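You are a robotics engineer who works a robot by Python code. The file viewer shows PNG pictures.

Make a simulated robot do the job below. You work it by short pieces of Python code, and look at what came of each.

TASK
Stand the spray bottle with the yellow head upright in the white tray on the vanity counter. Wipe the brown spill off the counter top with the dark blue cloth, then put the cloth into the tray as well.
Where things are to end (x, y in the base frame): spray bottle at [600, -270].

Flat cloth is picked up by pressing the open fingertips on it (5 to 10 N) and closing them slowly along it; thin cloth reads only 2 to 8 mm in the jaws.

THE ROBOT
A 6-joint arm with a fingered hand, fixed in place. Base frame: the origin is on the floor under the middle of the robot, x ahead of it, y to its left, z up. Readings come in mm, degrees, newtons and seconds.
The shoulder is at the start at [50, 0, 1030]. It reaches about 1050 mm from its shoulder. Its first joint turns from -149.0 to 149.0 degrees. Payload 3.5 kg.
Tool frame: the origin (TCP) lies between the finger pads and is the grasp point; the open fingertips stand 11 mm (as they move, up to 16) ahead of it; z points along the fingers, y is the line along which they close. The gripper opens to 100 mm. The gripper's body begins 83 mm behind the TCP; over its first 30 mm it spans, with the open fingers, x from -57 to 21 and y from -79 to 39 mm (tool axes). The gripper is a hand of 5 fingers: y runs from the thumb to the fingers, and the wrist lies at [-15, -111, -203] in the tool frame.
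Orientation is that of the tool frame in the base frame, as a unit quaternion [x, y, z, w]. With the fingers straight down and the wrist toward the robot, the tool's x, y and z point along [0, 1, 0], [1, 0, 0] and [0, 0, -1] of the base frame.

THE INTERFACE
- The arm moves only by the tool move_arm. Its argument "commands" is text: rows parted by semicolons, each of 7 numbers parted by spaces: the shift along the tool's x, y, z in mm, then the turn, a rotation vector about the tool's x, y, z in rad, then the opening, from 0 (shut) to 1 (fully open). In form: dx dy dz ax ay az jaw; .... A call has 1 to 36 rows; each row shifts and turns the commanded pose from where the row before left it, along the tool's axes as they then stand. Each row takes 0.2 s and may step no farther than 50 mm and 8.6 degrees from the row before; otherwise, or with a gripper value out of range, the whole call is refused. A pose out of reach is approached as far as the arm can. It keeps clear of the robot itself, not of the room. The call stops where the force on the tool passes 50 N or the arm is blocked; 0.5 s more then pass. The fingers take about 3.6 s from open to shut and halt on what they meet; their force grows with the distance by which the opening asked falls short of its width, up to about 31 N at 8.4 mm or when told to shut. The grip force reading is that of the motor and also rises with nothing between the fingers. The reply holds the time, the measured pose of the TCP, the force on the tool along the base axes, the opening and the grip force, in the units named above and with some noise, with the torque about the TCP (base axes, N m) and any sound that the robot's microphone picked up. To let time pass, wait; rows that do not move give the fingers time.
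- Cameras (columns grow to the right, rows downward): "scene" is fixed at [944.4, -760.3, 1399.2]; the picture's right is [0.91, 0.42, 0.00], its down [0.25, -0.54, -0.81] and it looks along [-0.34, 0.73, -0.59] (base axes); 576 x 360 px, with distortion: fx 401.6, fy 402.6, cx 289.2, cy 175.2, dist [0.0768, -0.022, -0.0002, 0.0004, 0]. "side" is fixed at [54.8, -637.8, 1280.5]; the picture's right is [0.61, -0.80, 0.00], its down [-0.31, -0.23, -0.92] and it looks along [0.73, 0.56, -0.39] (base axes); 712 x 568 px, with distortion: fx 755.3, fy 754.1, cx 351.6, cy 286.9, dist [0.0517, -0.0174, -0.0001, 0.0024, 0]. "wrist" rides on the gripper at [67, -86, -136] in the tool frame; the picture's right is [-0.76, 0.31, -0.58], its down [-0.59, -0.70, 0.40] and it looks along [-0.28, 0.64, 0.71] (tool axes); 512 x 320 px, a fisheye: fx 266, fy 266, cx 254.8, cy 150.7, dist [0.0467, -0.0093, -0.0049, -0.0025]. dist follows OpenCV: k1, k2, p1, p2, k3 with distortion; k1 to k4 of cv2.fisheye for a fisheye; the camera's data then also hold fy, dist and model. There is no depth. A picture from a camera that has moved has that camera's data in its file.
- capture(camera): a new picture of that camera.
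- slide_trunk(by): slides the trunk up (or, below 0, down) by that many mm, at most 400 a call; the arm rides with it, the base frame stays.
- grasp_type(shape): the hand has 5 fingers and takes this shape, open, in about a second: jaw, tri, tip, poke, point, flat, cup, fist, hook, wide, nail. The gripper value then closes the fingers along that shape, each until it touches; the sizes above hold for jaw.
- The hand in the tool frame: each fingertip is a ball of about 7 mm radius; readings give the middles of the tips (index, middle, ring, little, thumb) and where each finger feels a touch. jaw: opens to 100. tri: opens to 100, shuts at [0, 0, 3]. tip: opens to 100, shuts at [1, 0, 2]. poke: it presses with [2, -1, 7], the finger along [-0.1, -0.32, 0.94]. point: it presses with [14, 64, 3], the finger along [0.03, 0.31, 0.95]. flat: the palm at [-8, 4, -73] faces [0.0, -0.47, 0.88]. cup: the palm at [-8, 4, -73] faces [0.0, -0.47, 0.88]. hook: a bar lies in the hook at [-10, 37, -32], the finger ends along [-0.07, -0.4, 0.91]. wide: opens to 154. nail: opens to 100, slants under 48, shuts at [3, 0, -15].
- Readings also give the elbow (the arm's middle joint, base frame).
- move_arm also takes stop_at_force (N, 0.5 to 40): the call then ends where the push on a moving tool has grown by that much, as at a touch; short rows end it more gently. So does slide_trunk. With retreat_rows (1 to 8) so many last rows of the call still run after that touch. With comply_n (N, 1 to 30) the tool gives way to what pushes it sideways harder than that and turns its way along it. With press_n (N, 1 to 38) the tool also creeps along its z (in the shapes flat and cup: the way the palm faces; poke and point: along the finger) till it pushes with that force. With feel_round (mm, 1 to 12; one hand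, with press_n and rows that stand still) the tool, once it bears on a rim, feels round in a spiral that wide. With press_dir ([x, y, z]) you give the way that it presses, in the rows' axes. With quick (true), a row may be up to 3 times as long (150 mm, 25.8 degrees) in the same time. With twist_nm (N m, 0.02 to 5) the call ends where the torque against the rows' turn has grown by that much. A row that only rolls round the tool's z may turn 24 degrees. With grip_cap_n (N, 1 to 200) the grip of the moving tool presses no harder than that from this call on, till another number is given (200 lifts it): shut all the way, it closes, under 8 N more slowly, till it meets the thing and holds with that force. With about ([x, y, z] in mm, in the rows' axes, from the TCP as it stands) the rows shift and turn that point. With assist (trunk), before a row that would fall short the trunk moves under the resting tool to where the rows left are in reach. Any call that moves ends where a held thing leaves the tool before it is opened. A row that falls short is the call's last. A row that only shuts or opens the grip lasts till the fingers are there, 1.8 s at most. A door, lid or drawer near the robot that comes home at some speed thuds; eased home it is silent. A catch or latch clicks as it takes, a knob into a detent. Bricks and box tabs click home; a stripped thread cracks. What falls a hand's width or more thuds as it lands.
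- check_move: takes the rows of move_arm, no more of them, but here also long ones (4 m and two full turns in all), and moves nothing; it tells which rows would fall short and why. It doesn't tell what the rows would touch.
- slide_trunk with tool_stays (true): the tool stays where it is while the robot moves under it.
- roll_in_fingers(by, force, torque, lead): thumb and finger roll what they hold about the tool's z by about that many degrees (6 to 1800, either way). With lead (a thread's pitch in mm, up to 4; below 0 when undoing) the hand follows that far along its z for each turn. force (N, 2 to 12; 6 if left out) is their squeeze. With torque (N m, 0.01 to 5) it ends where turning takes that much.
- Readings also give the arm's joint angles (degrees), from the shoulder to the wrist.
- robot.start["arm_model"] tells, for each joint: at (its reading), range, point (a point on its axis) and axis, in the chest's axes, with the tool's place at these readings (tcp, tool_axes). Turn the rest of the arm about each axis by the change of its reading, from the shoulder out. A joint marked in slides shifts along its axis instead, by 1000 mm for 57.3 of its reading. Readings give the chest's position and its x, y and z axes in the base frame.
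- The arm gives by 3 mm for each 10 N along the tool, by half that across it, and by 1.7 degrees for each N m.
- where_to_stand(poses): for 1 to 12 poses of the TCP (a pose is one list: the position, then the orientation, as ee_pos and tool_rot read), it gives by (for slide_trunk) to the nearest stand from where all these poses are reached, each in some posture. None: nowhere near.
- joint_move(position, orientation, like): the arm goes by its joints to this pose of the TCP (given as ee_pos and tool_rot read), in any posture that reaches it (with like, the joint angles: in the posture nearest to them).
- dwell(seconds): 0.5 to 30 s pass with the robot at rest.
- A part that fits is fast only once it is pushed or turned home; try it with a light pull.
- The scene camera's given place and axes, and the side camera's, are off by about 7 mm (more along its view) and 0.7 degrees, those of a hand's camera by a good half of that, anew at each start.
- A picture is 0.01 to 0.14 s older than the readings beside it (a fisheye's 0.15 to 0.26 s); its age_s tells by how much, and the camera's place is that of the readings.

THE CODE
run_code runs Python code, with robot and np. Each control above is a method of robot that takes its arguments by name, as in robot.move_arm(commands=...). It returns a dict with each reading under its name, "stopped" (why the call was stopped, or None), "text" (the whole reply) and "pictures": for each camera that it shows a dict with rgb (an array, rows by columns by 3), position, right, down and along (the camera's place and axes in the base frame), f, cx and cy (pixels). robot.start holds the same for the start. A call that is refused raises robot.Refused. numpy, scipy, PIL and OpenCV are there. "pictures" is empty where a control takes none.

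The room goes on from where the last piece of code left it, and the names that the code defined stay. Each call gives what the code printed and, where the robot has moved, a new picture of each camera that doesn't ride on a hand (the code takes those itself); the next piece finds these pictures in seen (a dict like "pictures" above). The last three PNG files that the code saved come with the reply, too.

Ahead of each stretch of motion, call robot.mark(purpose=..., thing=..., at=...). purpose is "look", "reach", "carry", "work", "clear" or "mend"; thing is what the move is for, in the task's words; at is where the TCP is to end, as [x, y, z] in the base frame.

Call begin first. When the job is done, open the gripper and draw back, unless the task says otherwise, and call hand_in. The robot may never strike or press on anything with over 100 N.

Request:
begin()

```text
The code runs in /workdir/runs/start0.
clock: 0.0
ee_pos: [487.4, -346.6, 1089.7]
tool_rot: [0.707, 0.707, 0.001, 0.0]
contact_force: [0.1, -0.7, -0.2]
ft_torque: [-0.03, 0.02, -0.02]
width: 100.1
grasp_force: 0.0
shape: jaw
fingertips: [[5.8, 55.0, -0.7], [-11.1, 56.6, 4.1], [-28.2, 57.0, -0.3], [-43.2, 53.3, -20.9], [0.0, -58.0, 3.1]]
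joint angles: [48.0, 118.3, 0.0, 4.2, 26.6, -91.4, -40.8]
elbow: [319.0, -294.3, 1247.7]
trunk travel left (down, up): [-525.0, 185.0]
chest position: [-0.0, 0.3, 1030.4]
chest axes: [[1.0, -0.0002, -0.0002], [0.0002, 1.0, 0.0002], [0.0002, -0.0002, 1.0]]
at 0 s; pictures: scene, side
```

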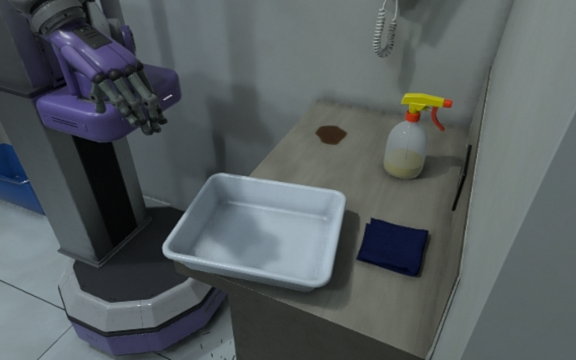

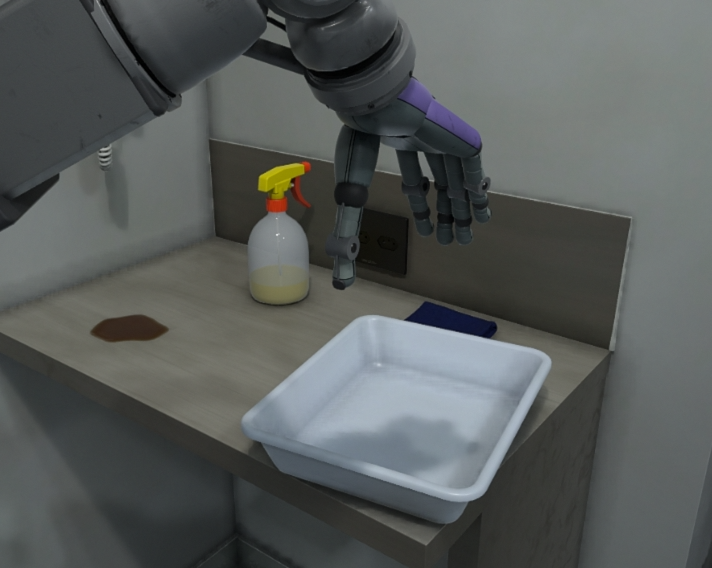

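```python
from PIL import Image
import cv2, json
s=robot.start
print({k:v for k,v in s.items() if k not in('pictures',)})
P={}
for c in ['scene','side','wrist']:
    r=robot.capture(camera=c)
    P[c]=r['pictures'][c]
    print(c,{k:v for k,v in P[c].items() if k!='rgb'})
    im=Image.fromarray(P[c]['rgb']); k=2 if c=='side' else 3
    im.resize((im.width*k,im.height*k),Image.LANCZOS).save(c+'0.png')
```

```text
{'stopped': None, 'text': 'clock: 0.0\nee_pos: [487.4, -346.6, 1089.7]\ntool_rot: [0.707, 0.707, 0.001, 0.0]\ncontact_force: [0.1, -0.7, -0.2]\nft_torque: [-0.03, 0.02, -0.02]\nwidth: 100.1\ngrasp_force: 0.0\nshape: jaw\nfingertips: [[5.8, 55.0, -0.7], [-11.1, 56.6, 4.1], [-28.2, 57.0, -0.3], [-43.2, 53.3, -20.9], [0.0, -58.0, 3.1]]\njoint angles: [48.0, 118.3, 0.0, 4.2, 26.6, -91.4, -40.8]\nelbow: [319.0, -294.3, 1247.7]\ntrunk travel left (down, up): [-525.0, 185.0]\nchest position: [-0.0, 0.3, 1030.4]\nchest axes: [[1.0, -0.0002, -0.0002], [0.0002, 1.0, 0.0002], [0.0002, -0.0002, 1.0]]', 'clock': 0.0, 'ee_pos': [487.4, -346.6, 1089.7], 'tool_rot': [0.707, 0.707, 0.001, 0.0], 'contact_force': [0.1, -0.7, -0.2], 'ft_torque': [-0.03, 0.02, -0.02], 'width': 100.1, 'grasp_force': 0.0, 'shape': 'jaw', 'fingertips': [[5.8, 55.0, -0.7], [-11.1, 56.6, 4.1], [-28.2, 57.0, -0.3], [-43.2, 53.3, -20.9], [0.0, -58.0, 3.1]], 'joint angles': [48.0, 118.3, 0.0, 4.2, 26.6, -91.4, -40.8], 'elbow': [319.0, -294.3, 1247.7], 'trunk travel left (down, up)': [-525.0, 185.0], 'chest position': [-0.0, 0.3, 1030.4], 'chest axes': [[1.0, -0.0002, -0.0002], [0.0002, 1.0, 0.0002], [0.0002, -0.0002, 1.0]], 'arm_model': {'at': [47.98, 118.34, 0.0, 4.18, 26.55, -91.4, -40.84], 'range': [[-147.0, 147.0], [38.0, 138.0], [0.0, 0.0], [0.0, 19.0], [-164.0, 164.0], [-115.0, 115.0], [-172.0, 172.0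]], 'point': [[49.8, 0.2, -129.7], [49.7, 0.2, 0.3], [261.8, -235.1, 171.3], [316.5, -295.9, 215.5], [316.5, -295.9, 215.5], [375.4, -361.3, 263.0], [414.5, -361.3, 211.1]], 'axis': [[0.0002, -0.0002, -1.0], [-0.7429, -0.6694, 0.0], [0.0, 0.0, 0.0], [0.589, -0.6538, 0.475], [0.589, -0.6538, 0.475], [-0.5224, -0.7565, -0.3934], [0.602, -0.0004, -0.7985]], 'slides': [False, False, False, True, False, False, False], 'tcp': [486.7, -346.4, 60.1], 'tool_axes': [[0.0003, 1.0, -0.0003], [1.0, -0.0003, 0.0002], [0.0002, -0.0003, -1.0]]}}
scene {'position': array([ 944.4, -760.3, 1399.2]), 'right': array([0.9083, 0.4184, 0.    ]), 'down': array([ 0.2467, -0.5356, -0.8076]), 'along': array([-0.3379,  0.7335, -0.5897]), 'f': 401.6, 'cx': 289.2, 'cy': 175.2, 'fy': 402.6, 'dist': array([ 0.0768, -0.022 , -0.0002,  0.0004,  0.    ]), 'model': 'radial', 'age_s': 0.088}
side {'position': array([  54.8, -637.8, 1280.5]), 'right': array([ 0.6059, -0.7956,  0.    ]), 'down': array([-0.3073, -0.234 , -0.9224]), 'along': array([ 0.7338,  0.5588, -0.3863]), 'f': 755.3, 'cx': 351.6, 'cy': 286.9, 'fy': 754.1, 'dist': array([ 0.0517, -0.0174, -0.0001,  0.0024,  0.    ]), 'model': 'radial', 'age_s': 0.111}
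wrist {'position': array([ 400.9, -279.8, 1225.2]), 'right': array([ 0.307 , -0.7563,  0.5777]), 'down': array([-0.703 , -0.5894, -0.3979]), 'along': array([ 0.6414, -0.284 , -0.7127]), 'f': 266.0, 'cx': 254.8, 'cy': 150.7, 'fy': 266.0, 'dist': array([ 0.0467, -0.0093, -0.0049, -0.0025]), 'model': 'fisheye', 'age_s': 0.204}
at 0 s; pictures: scene0.png, side0.png, wrist0.png
```

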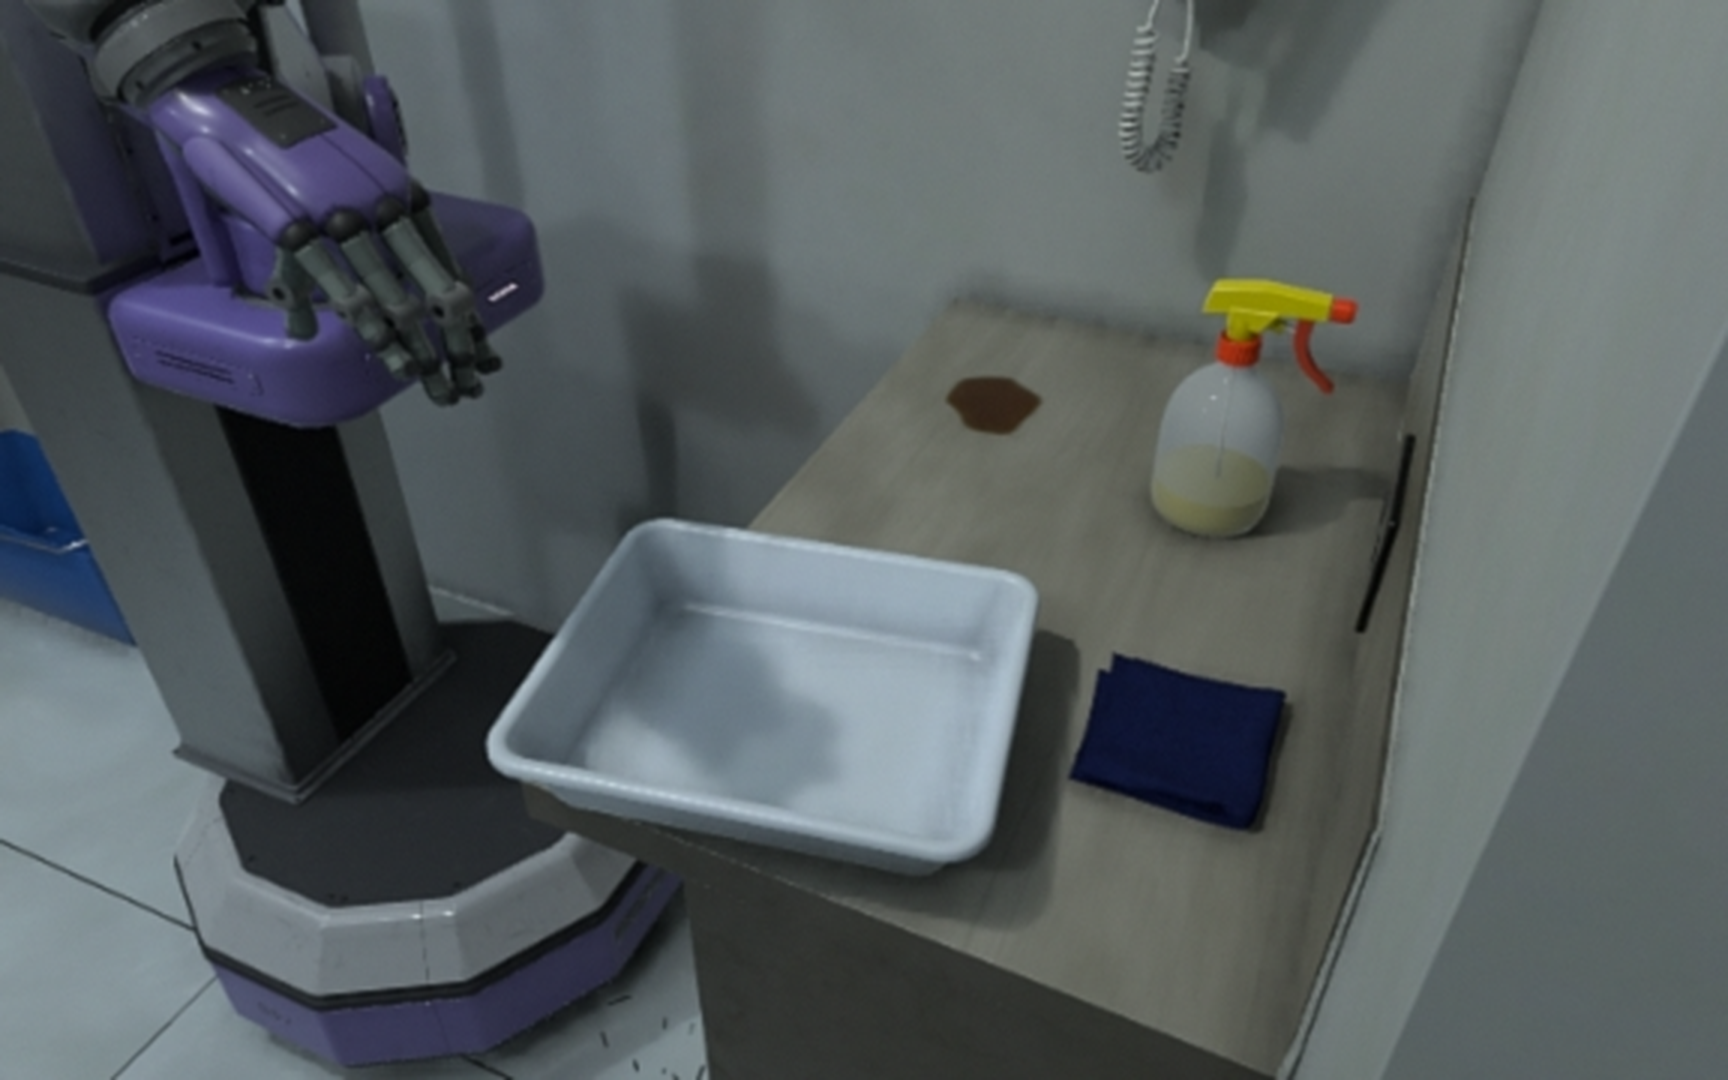

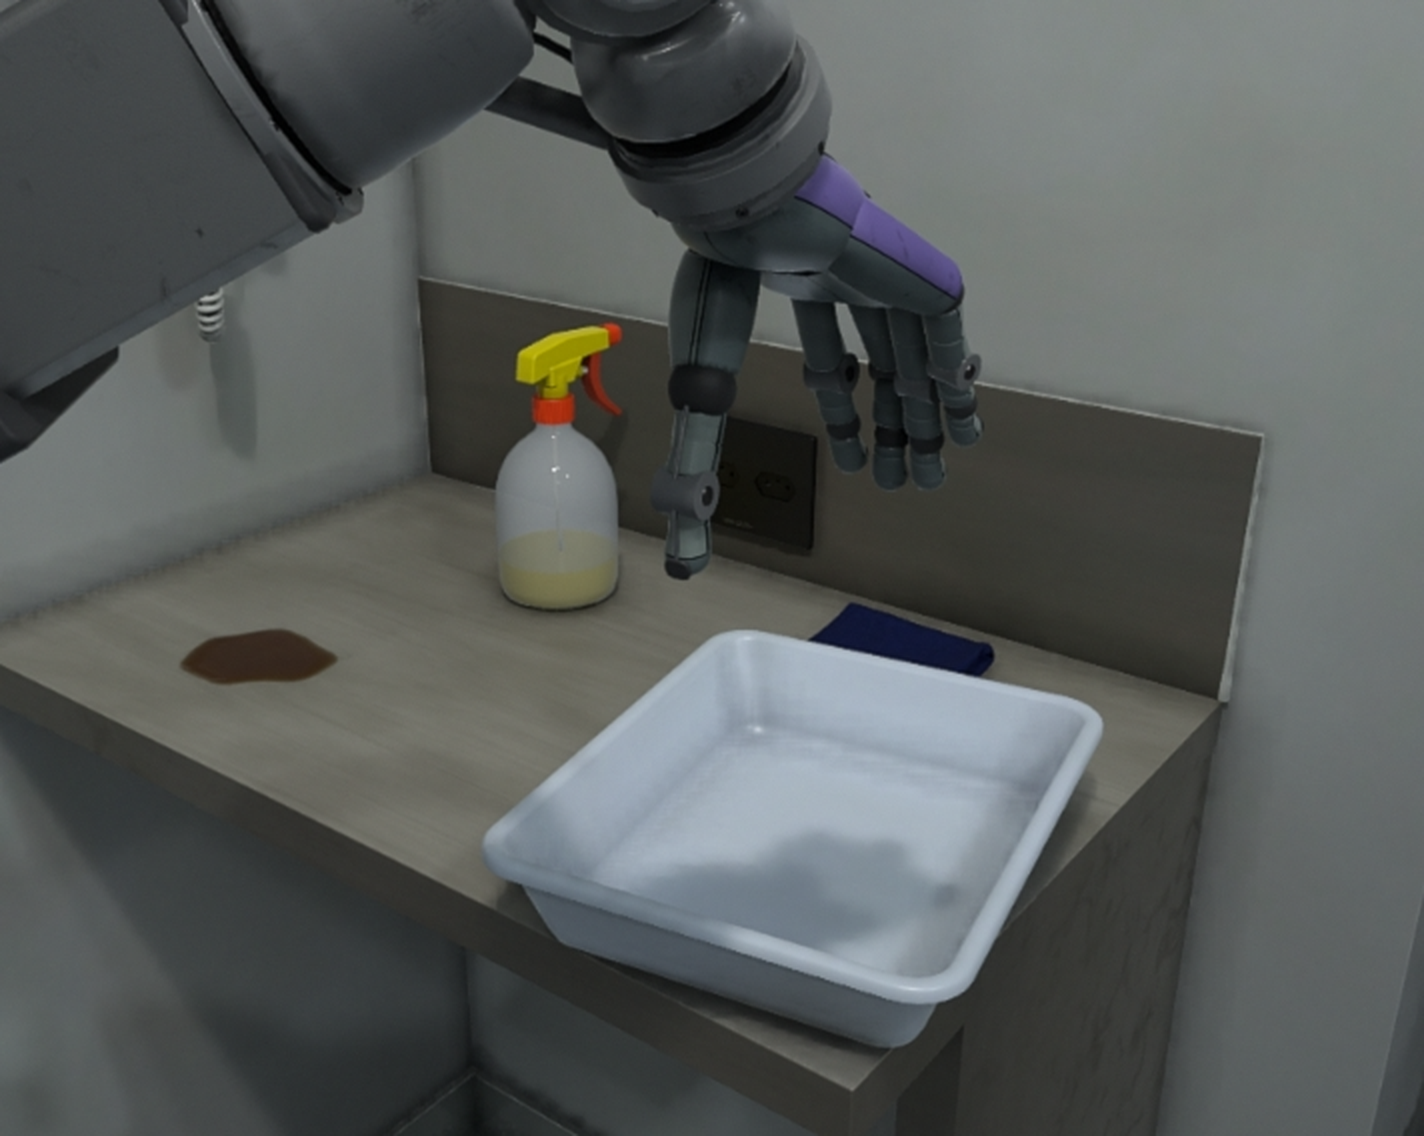

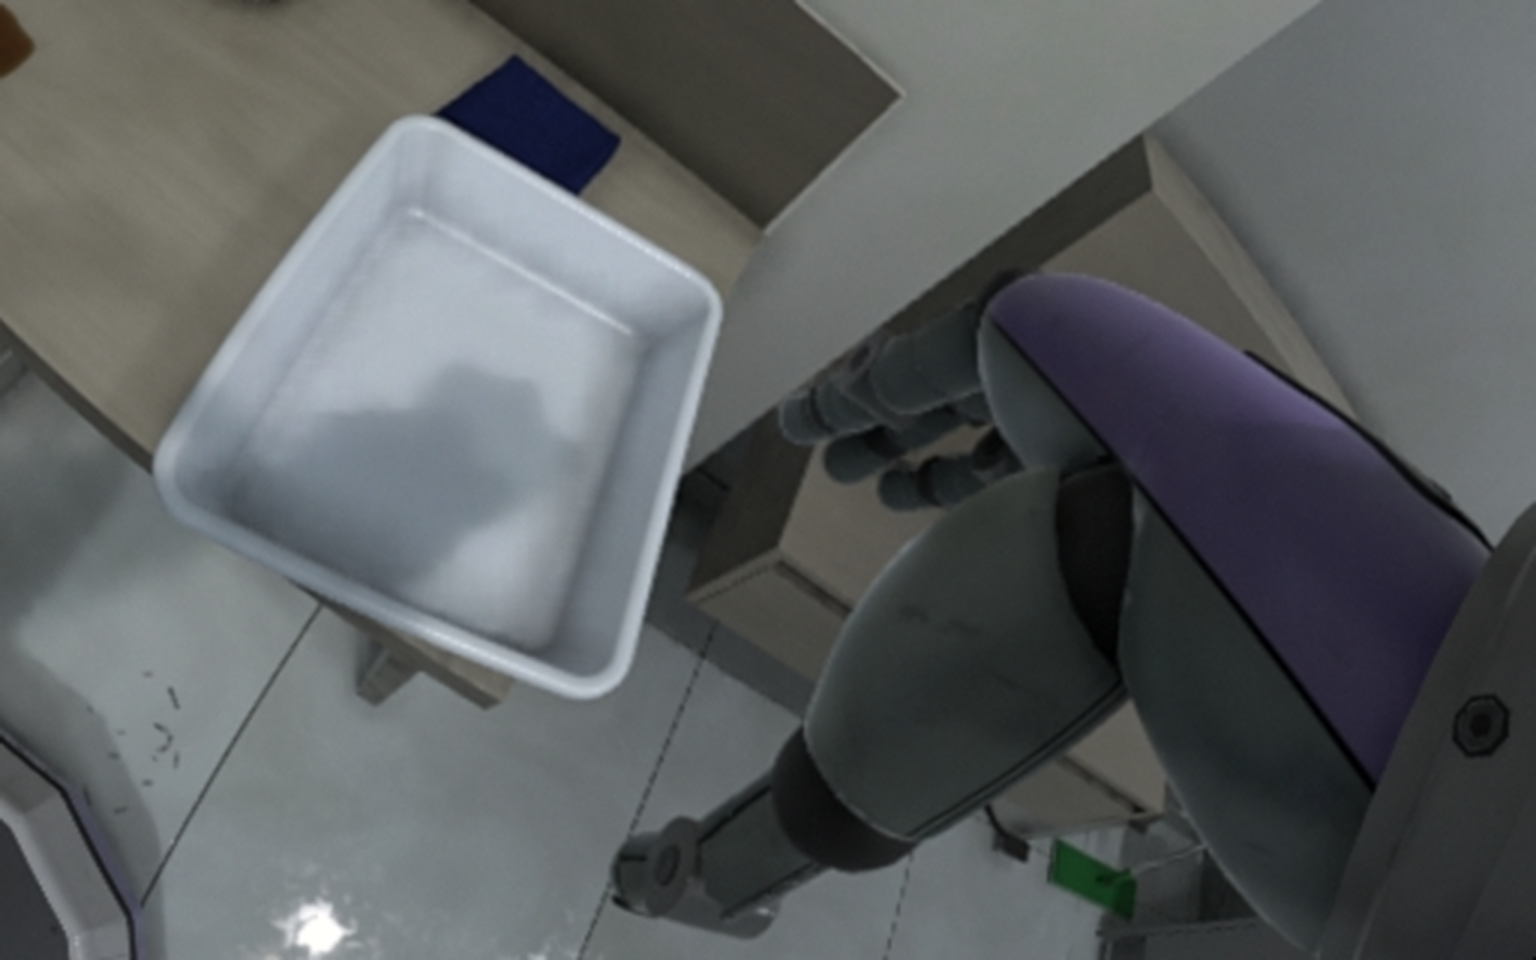

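```python
from scipy.spatial.transform import Rotation as Rot
np.set_printoptions(precision=1,suppress=True,linewidth=160)
def Kof(c): return np.array([[c['f'],0,c['cx']],[0,c.get('fy',c['f']),c['cy']],[0,0,1.]])
def Rof(c): return np.array([c['right'],c['down'],c['along']],float)
def ray(c,uv):
    p=np.array([[uv]],float)
    if c['model']=='fisheye': n=cv2.fisheye.undistortPoints(p,Kof(c),np.array(c['dist'],float))[0,0]
    else: n=cv2.undistortPoints(p,Kof(c),np.array(c['dist'],float))[0,0]
    d=Rof(c).T@np.array([n[0],n[1],1]); return np.array(c['position'],float),d/np.linalg.norm(d)
def proj(c,X):
    X=np.atleast_2d(np.array(X,float)); Y=(X-c['position'])@Rof(c).T
    if c['model']=='fisheye':
        r=np.hypot(Y[:,0],Y[:,1]); th=np.arctan2(r,Y[:,2]); k=c['dist']
        td=th*(1+k[0]*th**2+k[1]*th**4+k[2]*th**6+k[3]*th**8)
        return np.c_[c['cx']+c['f']*td*Y[:,0]/r,c['cy']+c['fy']*td*Y[:,1]/r]
    return cv2.projectPoints(Y,np.zeros(3),np.zeros(3),Kof(c),np.array(c['dist'],float))[0][:,0]
def tri(obs):
    A=np.zeros((3,3));b=np.zeros(3);rs=[ray(c,uv) for c,uv in obs]
    for o,d in rs:
        M=np.eye(3)-np.outer(d,d);A+=M;b+=M@o
    X=np.linalg.solve(A,b)
    return X,[round(float(np.linalg.norm(np.cross(X-o,d))),1) for o,d in rs]
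def onz(c,uv,z):
    o,d=ray(c,uv);return o+d*(z-o[2])/d[2]
def up(p,k): return ((p[0]+.5)/k-.5,(p[1]+.5)/k-.5)
sc,sd,wr=P['scene'],P['side'],P['wrist']
pts={'nozzle':[(sc,up((1345,310),3)),(sd,up((612,334),2))],
'collar':[(sc,up((1238,350),3)),(sd,up((553,409),2))],
'trigtip':[(sc,up((1331,390),3)),(sd,up((619,412),2))],
'spill':[(sc,up((993,404),3)),(sd,up((259,656),2))],
'clothFarL':[(sc,up((1285,692),3)),(sd,up((852,603),2)),(wr,up((517,56),3))],
'clothFarR':[(sc,up((1255,820),3)),(sd,up((993,648),2)),(wr,up((620,141),3))],
'splashTopR':[(sc,up((1378,835),3)),(sd,up((1264,435),2)),(wr,up((903,95),3))],
'splashBotR':[(sc,up((1279,1077),3)),(sd,up((1220,701),2)),(wr,up((765,232),3))],
'splashTopL':[(sc,up((1473,200),3)),(sd,up((419,278),2))],
'splashBotL':[(sc,up((1408,385),3)),(sd,up((432,473),2))],
'cornerNR':[(sc,up((524,785),3)),(sd,up((853,1089),2)),(wr,up((500,702),3))],
'trayFL':[(sc,up((1027,581),3)),(sd,up((738,634),2)),(wr,up((412,120),3))],
'trayFR':[(sc,up((972,848),3)),(sd,up((1097,714),2)),(wr,up((714,296),3))],
'trayNL':[(sc,up((652,526),3)),(sd,up((491,848),2)),(wr,up((163,480),3))],
'trayNR':[(sc,up((497,755),3)),(sd,up((942,989),2)),(wr,up((598,690),3))],
'thumb':[(sc,up((303,328),3)),(sd,up((684,562),2))],
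'middle':[(sc,up((447,393),3)),(sd,up((889,474),2)),(wr,up((845,463),3))],
}
for k,v in pts.items(): print(k,*tri(v))
def crop(c,box,k,name):
    im=Image.fromarray(c['rgb']).crop(box); im=im.resize((im.width*k,im.height*k),Image.BICUBIC); im.save(name); return im
R0=Rot.from_quat(s['tool_rot']).as_matrix()
tips=np.array(s['fingertips'])@R0.T+s['ee_pos']
print(tips)
for c,k in((sc,3),(sd,2),(wr,3)): print((proj(c,tips)+.5)*k-.5)
crop(sc,(370,80,470,190),9,'a.png');crop(sd,(230,150,330,320),6,'b.png');crop(sc,(345,205,445,290),10,'c.png')
```

```text
nozzle [ 920.5  110.9 1004.3] [2.0, 2.0]
collar [853.6 112.5 958.8] [0.7, 0.7]
trigtip [925.3 109.7 940.9] [1.7, 1.7]
spill [633.5 199.1 812.6] [0.1, 0.1]
clothFarL [948.1 -97.9 820.2] [2.7, 2.1, 4.6]
clothFarR [ 950.1 -212.8  815.1] [1.9, 2.4, 4.0]
splashTopR [ 997.  -361.   989.4] [0.3, 2.4, 2.4]
splashBotR [ 991.3 -361.9  804.3] [1.1, 1.4, 0.7]
splashTopL [989.9 399.  996.8] [1.1, 1.1]
splashBotL [984.6 395.8 813.3] [0.1, 0.1]
cornerNR [ 520.8 -366.3  805.5] [2.6, 1.7, 1.7]
trayFL [ 768.  -117.1  867.8] [3.7, 4.4, 5.4]
trayFR [ 814.3 -343.9  863.8] [1.4, 2.3, 2.3]
trayNL [ 495.2 -171.2  870.3] [1.4, 0.7, 0.8]
trayNR [ 535.8 -395.7  865.6] [1.5, 2.9, 3.3]
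thumb [ 419.5 -349.6 1093.8] [3.7, 3.7]
middle [ 532.4 -360.1 1092.2] [5.8, 2.4, 6.7]
[[ 542.4 -340.8 1090.5]
 [ 544.  -357.7 1085.7]
 [ 544.4 -374.8 1090. ]
 [ 540.7 -389.8 1110.6]
 [ 429.4 -346.6 1086.5]]
[[500.7 381.6]
 [483.4 405.5]
 [459.6 414. ]
 [423.  389.5]
 [324.  348.4]]
[[853.6 462.9]
 [892.2 481.8]
 [932.  479.6]
 [966.2 437.7]
 [689.8 561.6]]
[[811.3 414.4]
 [848.3 456.2]
 [904.3 485.8]
 [995.6 499.9]
 [652.9 855. ]]
at 0 s; pictures: a.png, b.png, c.png
```

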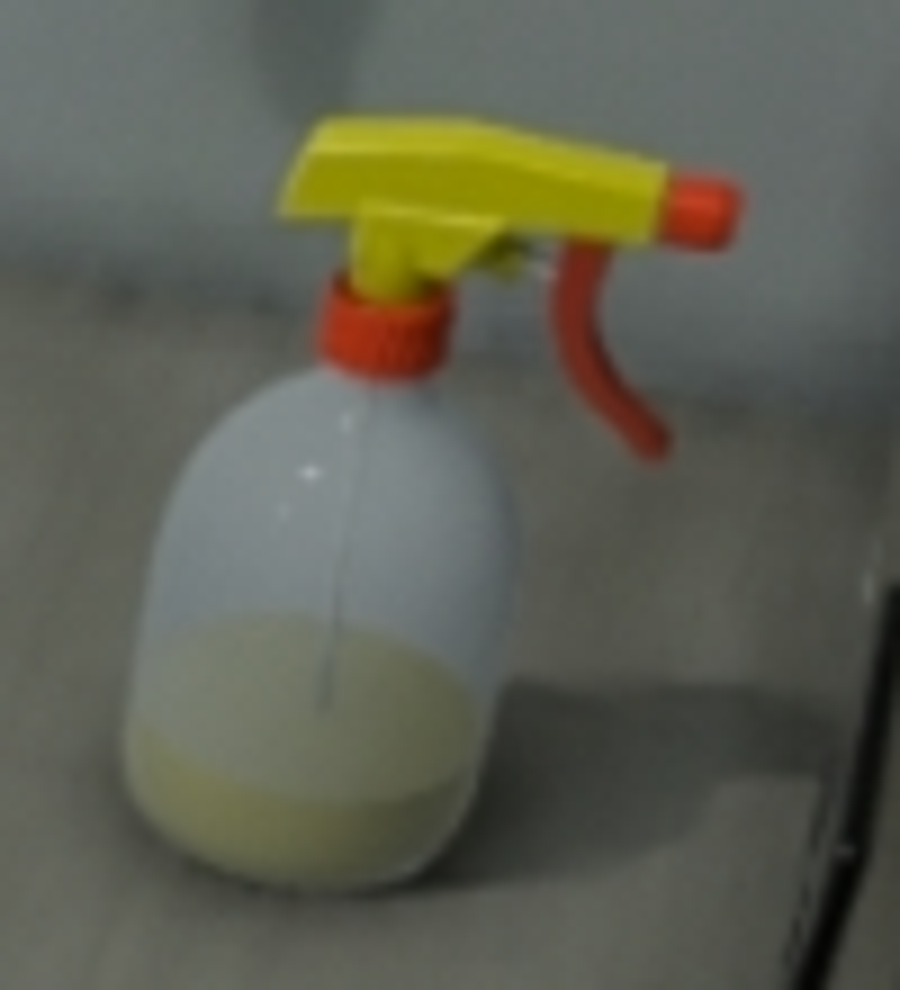

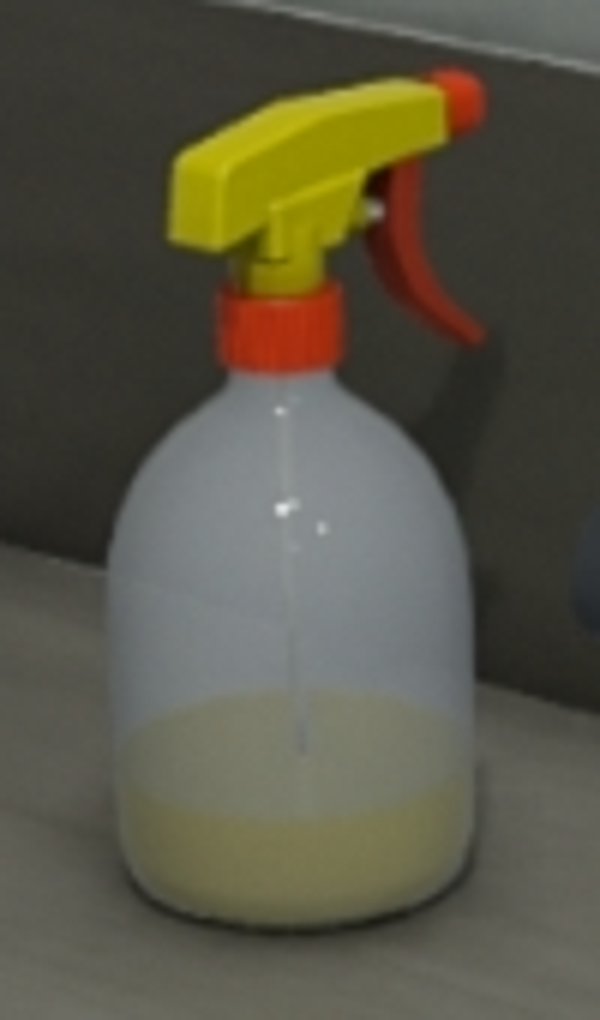

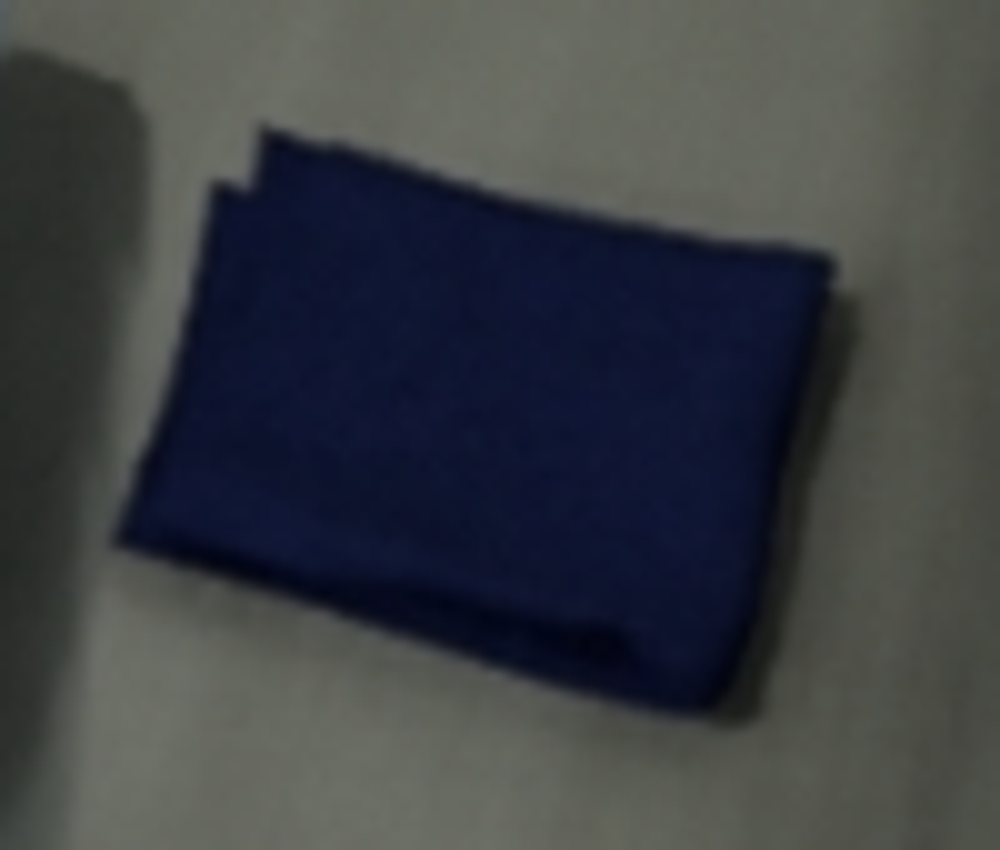

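```python
def avg(cam,n=6):
    ims=[robot.capture(camera=cam)['pictures'][cam] for _ in range(n)]
    c=dict(ims[-1]); c['rgb']=np.mean([i['rgb'] for i in ims],0).round().astype(np.uint8); return c
sc=avg('scene');sd=avg('side');wr=avg('wrist')
from PIL import ImageDraw
def crop(c,box,k,name,gam=1.0,marks=None):
    a=(255*(c['rgb']/255.)**gam).astype(np.uint8)
    im=Image.fromarray(a).crop(box); im=im.resize((im.width*k,im.height*k),Image.BICUBIC)
    if marks is not None:
        d=ImageDraw.Draw(im)
        for u,v in proj(c,marks):
            x=(u-box[0]+.5)*k;y=(v-box[1]+.5)*k
            d.ellipse((x-2,y-2,x+2,y+2),fill=(255,0,255))
    im.save(name); return im
crop(sc,(80,70,180,145),12,'a.png',.7,tips);crop(sd,(320,170,510,300),7,'b.png',.7,tips);crop(wr,(190,100,370,320),5,'c.png',.7,tips)
```

```text
at 0 s; pictures: a.png, b.png, c.png
```

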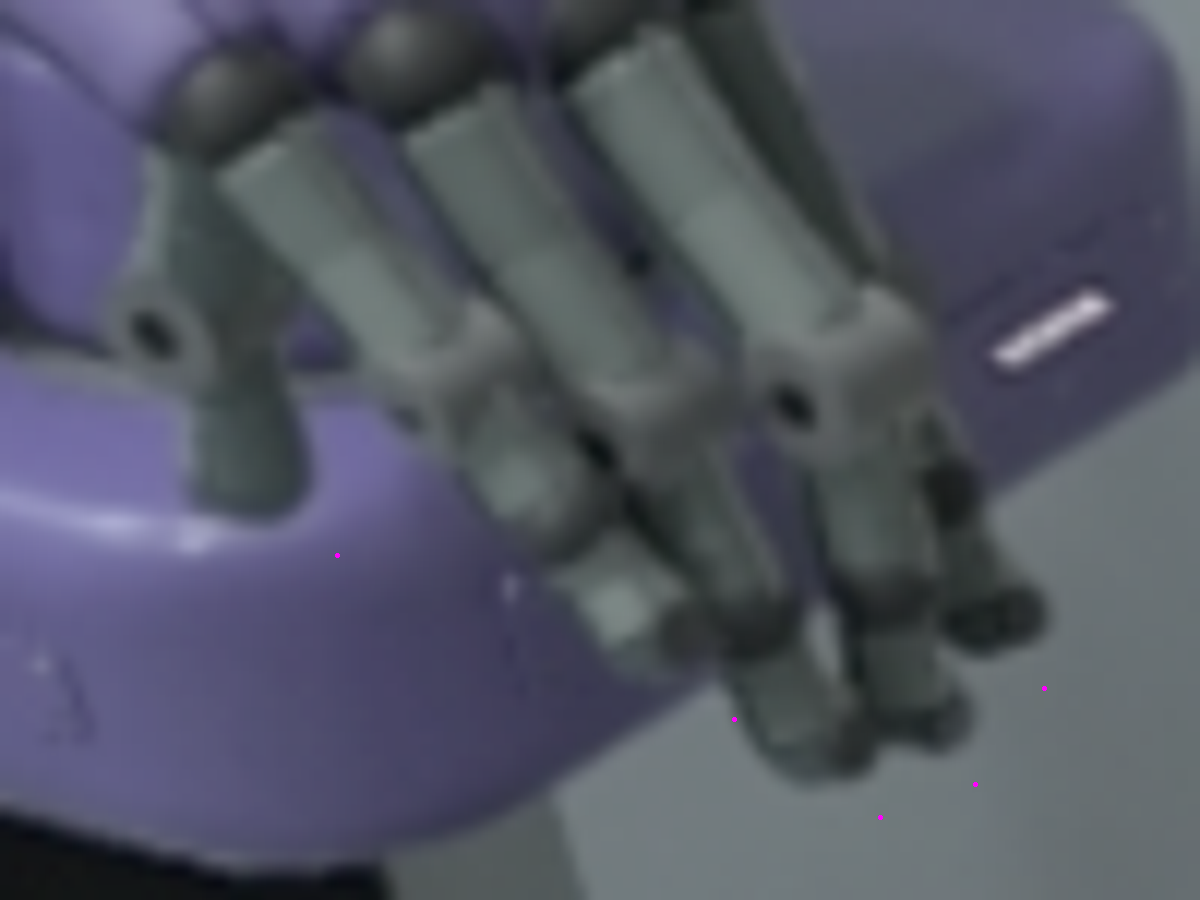

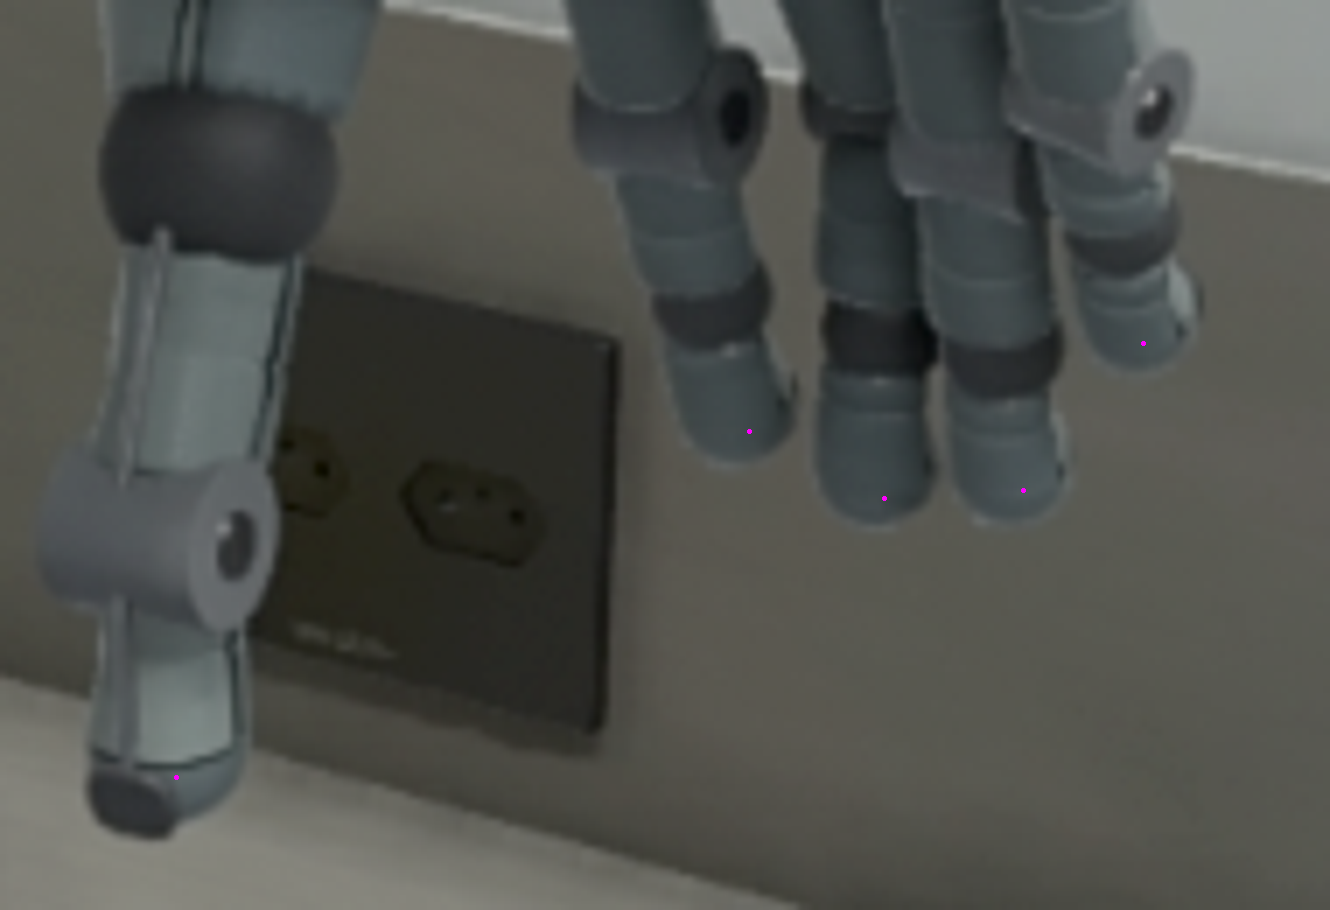

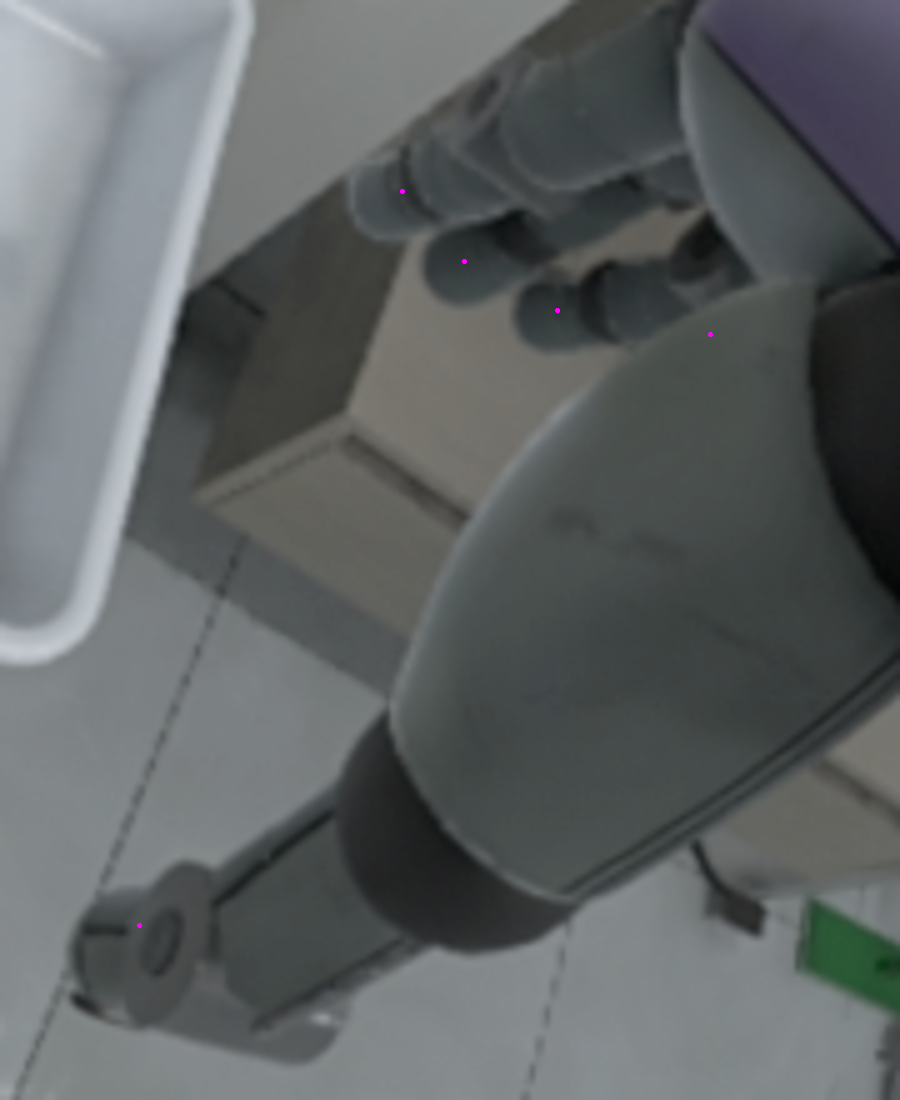

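```python
from scipy.optimize import least_squares
def cp(p,x0,y0,k): return (x0+(p[0])/k-.5,y0+(p[1])/k-.5)
known=[]
for i,p in zip([4,3,2,1,0],[(250,465),(652,622),(806,722),(903,697),(980,603)]): known.append(('sc',tips[i],cp(p,80,70,12),1.2))
for i,p in enumerate([(735,410),(875,470),(1008,468),(1135,320),(168,765)]): known.append(('sd',tips[i],cp(p,320,170,7),2.5))
for i,p in zip([0,1,2,4],[(392,197),(464,265),(553,315),(135,955)]): known.append(('wr',tips[i],cp(p,190,100,5),2))
nm={id(P['scene']):'sc',id(P['side']):'sd',id(P['wrist']):'wr'}
free={k:[(nm[id(c)],uv,(2.5 if k.startswith('tray') or k=='clothFarR' else 0.8)) for c,uv in v] for k,v in pts.items() if k not in('thumb','middle')}
free['splashBotL'][0]=free['splashBotL'][0][:2]+(2,)
base={'sc':sc,'sd':sd,'wr':wr}
def adj(c,p):
    c=dict(c);R=Rot.from_rotvec(np.radians(p[3:])).as_matrix()
    c['position']=np.array(c['position'])+p[:3]
    for k in('right','down','along'):c[k]=R@np.array(c[k])
    return c
names=list(free)
def res(x):
    cams={n:adj(base[n],x[6*i:6*i+6]) for i,n in enumerate(base)}
    r=[]
    for i,n in enumerate(base):
        f=.55 if n=='wr' else 1
        r+=list(x[6*i:6*i+3]/(5*f))+list(x[6*i+3:6*i+6]/(.5*f))
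    X={n:x[18+3*i:21+3*i] for i,n in enumerate(names)}
    for n,p,uv,sg in known: r+=list((proj(cams[n],p)[0]-uv)/sg)
    for n in names:
        for cn,uv,sg in free[n]: r+=list((proj(cams[cn],X[n])[0]-uv)/sg)
    z=[X[n][2] for n in('spill','splashBotR','splashBotL','cornerNR')]
    r+=list((np.array(z)-np.mean(z))/.7)
    r+=[(X['splashTopL'][2]-X['splashTopR'][2])/1]
    r+=list((X['splashTopL']-X['splashBotL'])[:2]/2)+list((X['splashTopR']-X['splashBotR'])[:2]/2)
    return np.array(r)
x0=np.r_[np.zeros(18),np.concatenate([tri(pts[n])[0] for n in names])]
o=least_squares(res,x0,loss='soft_l1')
np.set_printoptions(precision=2)
print(o.cost,o.x[:18].reshape(3,6))
np.set_printoptions(precision=1)
for i,n in enumerate(names):print(n,o.x[18+3*i:21+3*i])
CA={'scene':o.x[0:6],'side':o.x[6:12]}
SC=adj(sc,CA['scene']);SD=adj(sd,CA['side']);WR=adj(wr,o.x[12:18])
```

```text
12.958245149024911 [[ 2.35  1.75 -8.14 -0.13 -0.44 -0.21]
 [-1.5  -0.39  1.45 -0.47  0.15 -0.07]
 [ 3.   -0.88 -1.04  0.18 -0.1  -0.11]]
nozzle [929.1 115.  993. ]
collar [862.1 117.3 947.3]
trigtip [934.4 113.8 929. ]
spill [642.1 208.8 796.6]
clothFarL [958.5 -95.8 811. ]
clothFarR [ 959.8 -212.9  807.4]
splashTopR [1003.2 -363.7  985.3]
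splashBotR [1000.5 -363.5  796.6]
splashTopL [998.9 406.3 985.1]
splashBotL [998.2 406.5 796.5]
cornerNR [ 527.6 -365.9  796.3]
trayFL [ 778.1 -115.9  858.3]
trayFR [ 823.3 -345.5  856.6]
trayNL [ 502.  -167.   857.7]
trayNR [ 544.1 -397.   856.3]
at 0 s; pictures: none, as the robot has not moved
```

```python
A=lambda p:(SC,cp(p,370,80,9)); B=lambda p:(SD,cp(p,230,150,6))
for n,a,b in [('rearbot',(278,213),(218,251)),('reartop',(308,152),(222,160)),('ridge',(465,152),(315,110)),('fronttop',(665,185),(443,85)),('frontbot',(655,243),(443,143)),('reartop+',(325,118),(175,155)),('collar',(385,325),(281,326)),('nozzle',(703,212),(455,103))]:
    print(n,*tri([A(a),B(b)]))
print('cord',tri([(SC,up((1147,170),3)),(SD,up((210,340),2))]))
ZC=797
for p in [(263,125),(213,182),(113,545),(715,712),(835,258)]: print('cloth',onz(SC,cp(p,345,205,10),ZC+9))
def spillmask(c,box):
    a=c['rgb'].astype(float); m=np.zeros(a.shape[:2],bool)
    sub=a[box[1]:box[3],box[0]:box[2]]; m[box[1]:box[3],box[0]:box[2]]=sub[...,0]>1.3*sub[...,1]
    return m
for c,box in((SC,(300,115,360,155)),(SD,(80,300,180,350))):
    m=spillmask(c,box); v,u=np.nonzero(m); X=np.array([onz(c,(a,b),ZC) for a,b in zip(u,v)])
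    print('spill',X.mean(0),X.min(0),X.max(0))
SP0=X
t=np.linspace(0,2*np.pi,24,endpoint=False)
ring=lambda x,y,z,r:np.c_[x+r*np.cos(t),y+r*np.sin(t),0*t+z]
mk=np.r_[ring(862,117,807,46),ring(862,117,880,46),ring(862,117,947,16),ring(600,-270,801,46)]
crop(SC,(150,80,470,300),4,'a.png',.8,mk);crop(SD,(220,150,570,540),3,'b.png',.8,mk);crop(WR,(30,10,270,250),4,'c.png',1,mk)
```

```text
rearbot [831.4 108.8 976.6] [0.7, 0.7]
reartop [835.7 109.2 996.3] [1.4, 1.4]
ridge [ 872.   111.8 1001.6] [0.9, 0.9]
fronttop [ 918.5  110.7 1000.7] [0.8, 0.8]
frontbot [919.6 112.  985. ] [0.8, 0.8]
reartop+ [836.  126.1 996.4] [0.3, 0.3]
collar [861.8 116.9 948.4] [0.2, 0.2]
nozzle [928.2 115.1 993.4] [0.9, 0.9]
cord (array([727.6, 343.7, 991.1]), [0.0, 0.0])
cloth [842.4 -99.3 806. ]
cloth [ 837.5 -121.1  806. ]
cloth [ 847.7 -226.8  806. ]
cloth [ 957.9 -218.3  806. ]
cloth [958.9 -88.8 806. ]
spill [642.4 204.6 797. ] [604.4 161.7 797. ] [677.5 248.4 797. ]
spill [639.3 207.7 797. ] [600.3 158.8 797. ] [678.  255.5 797. ]
at 0 s; pictures: a.png, b.png, c.png
```

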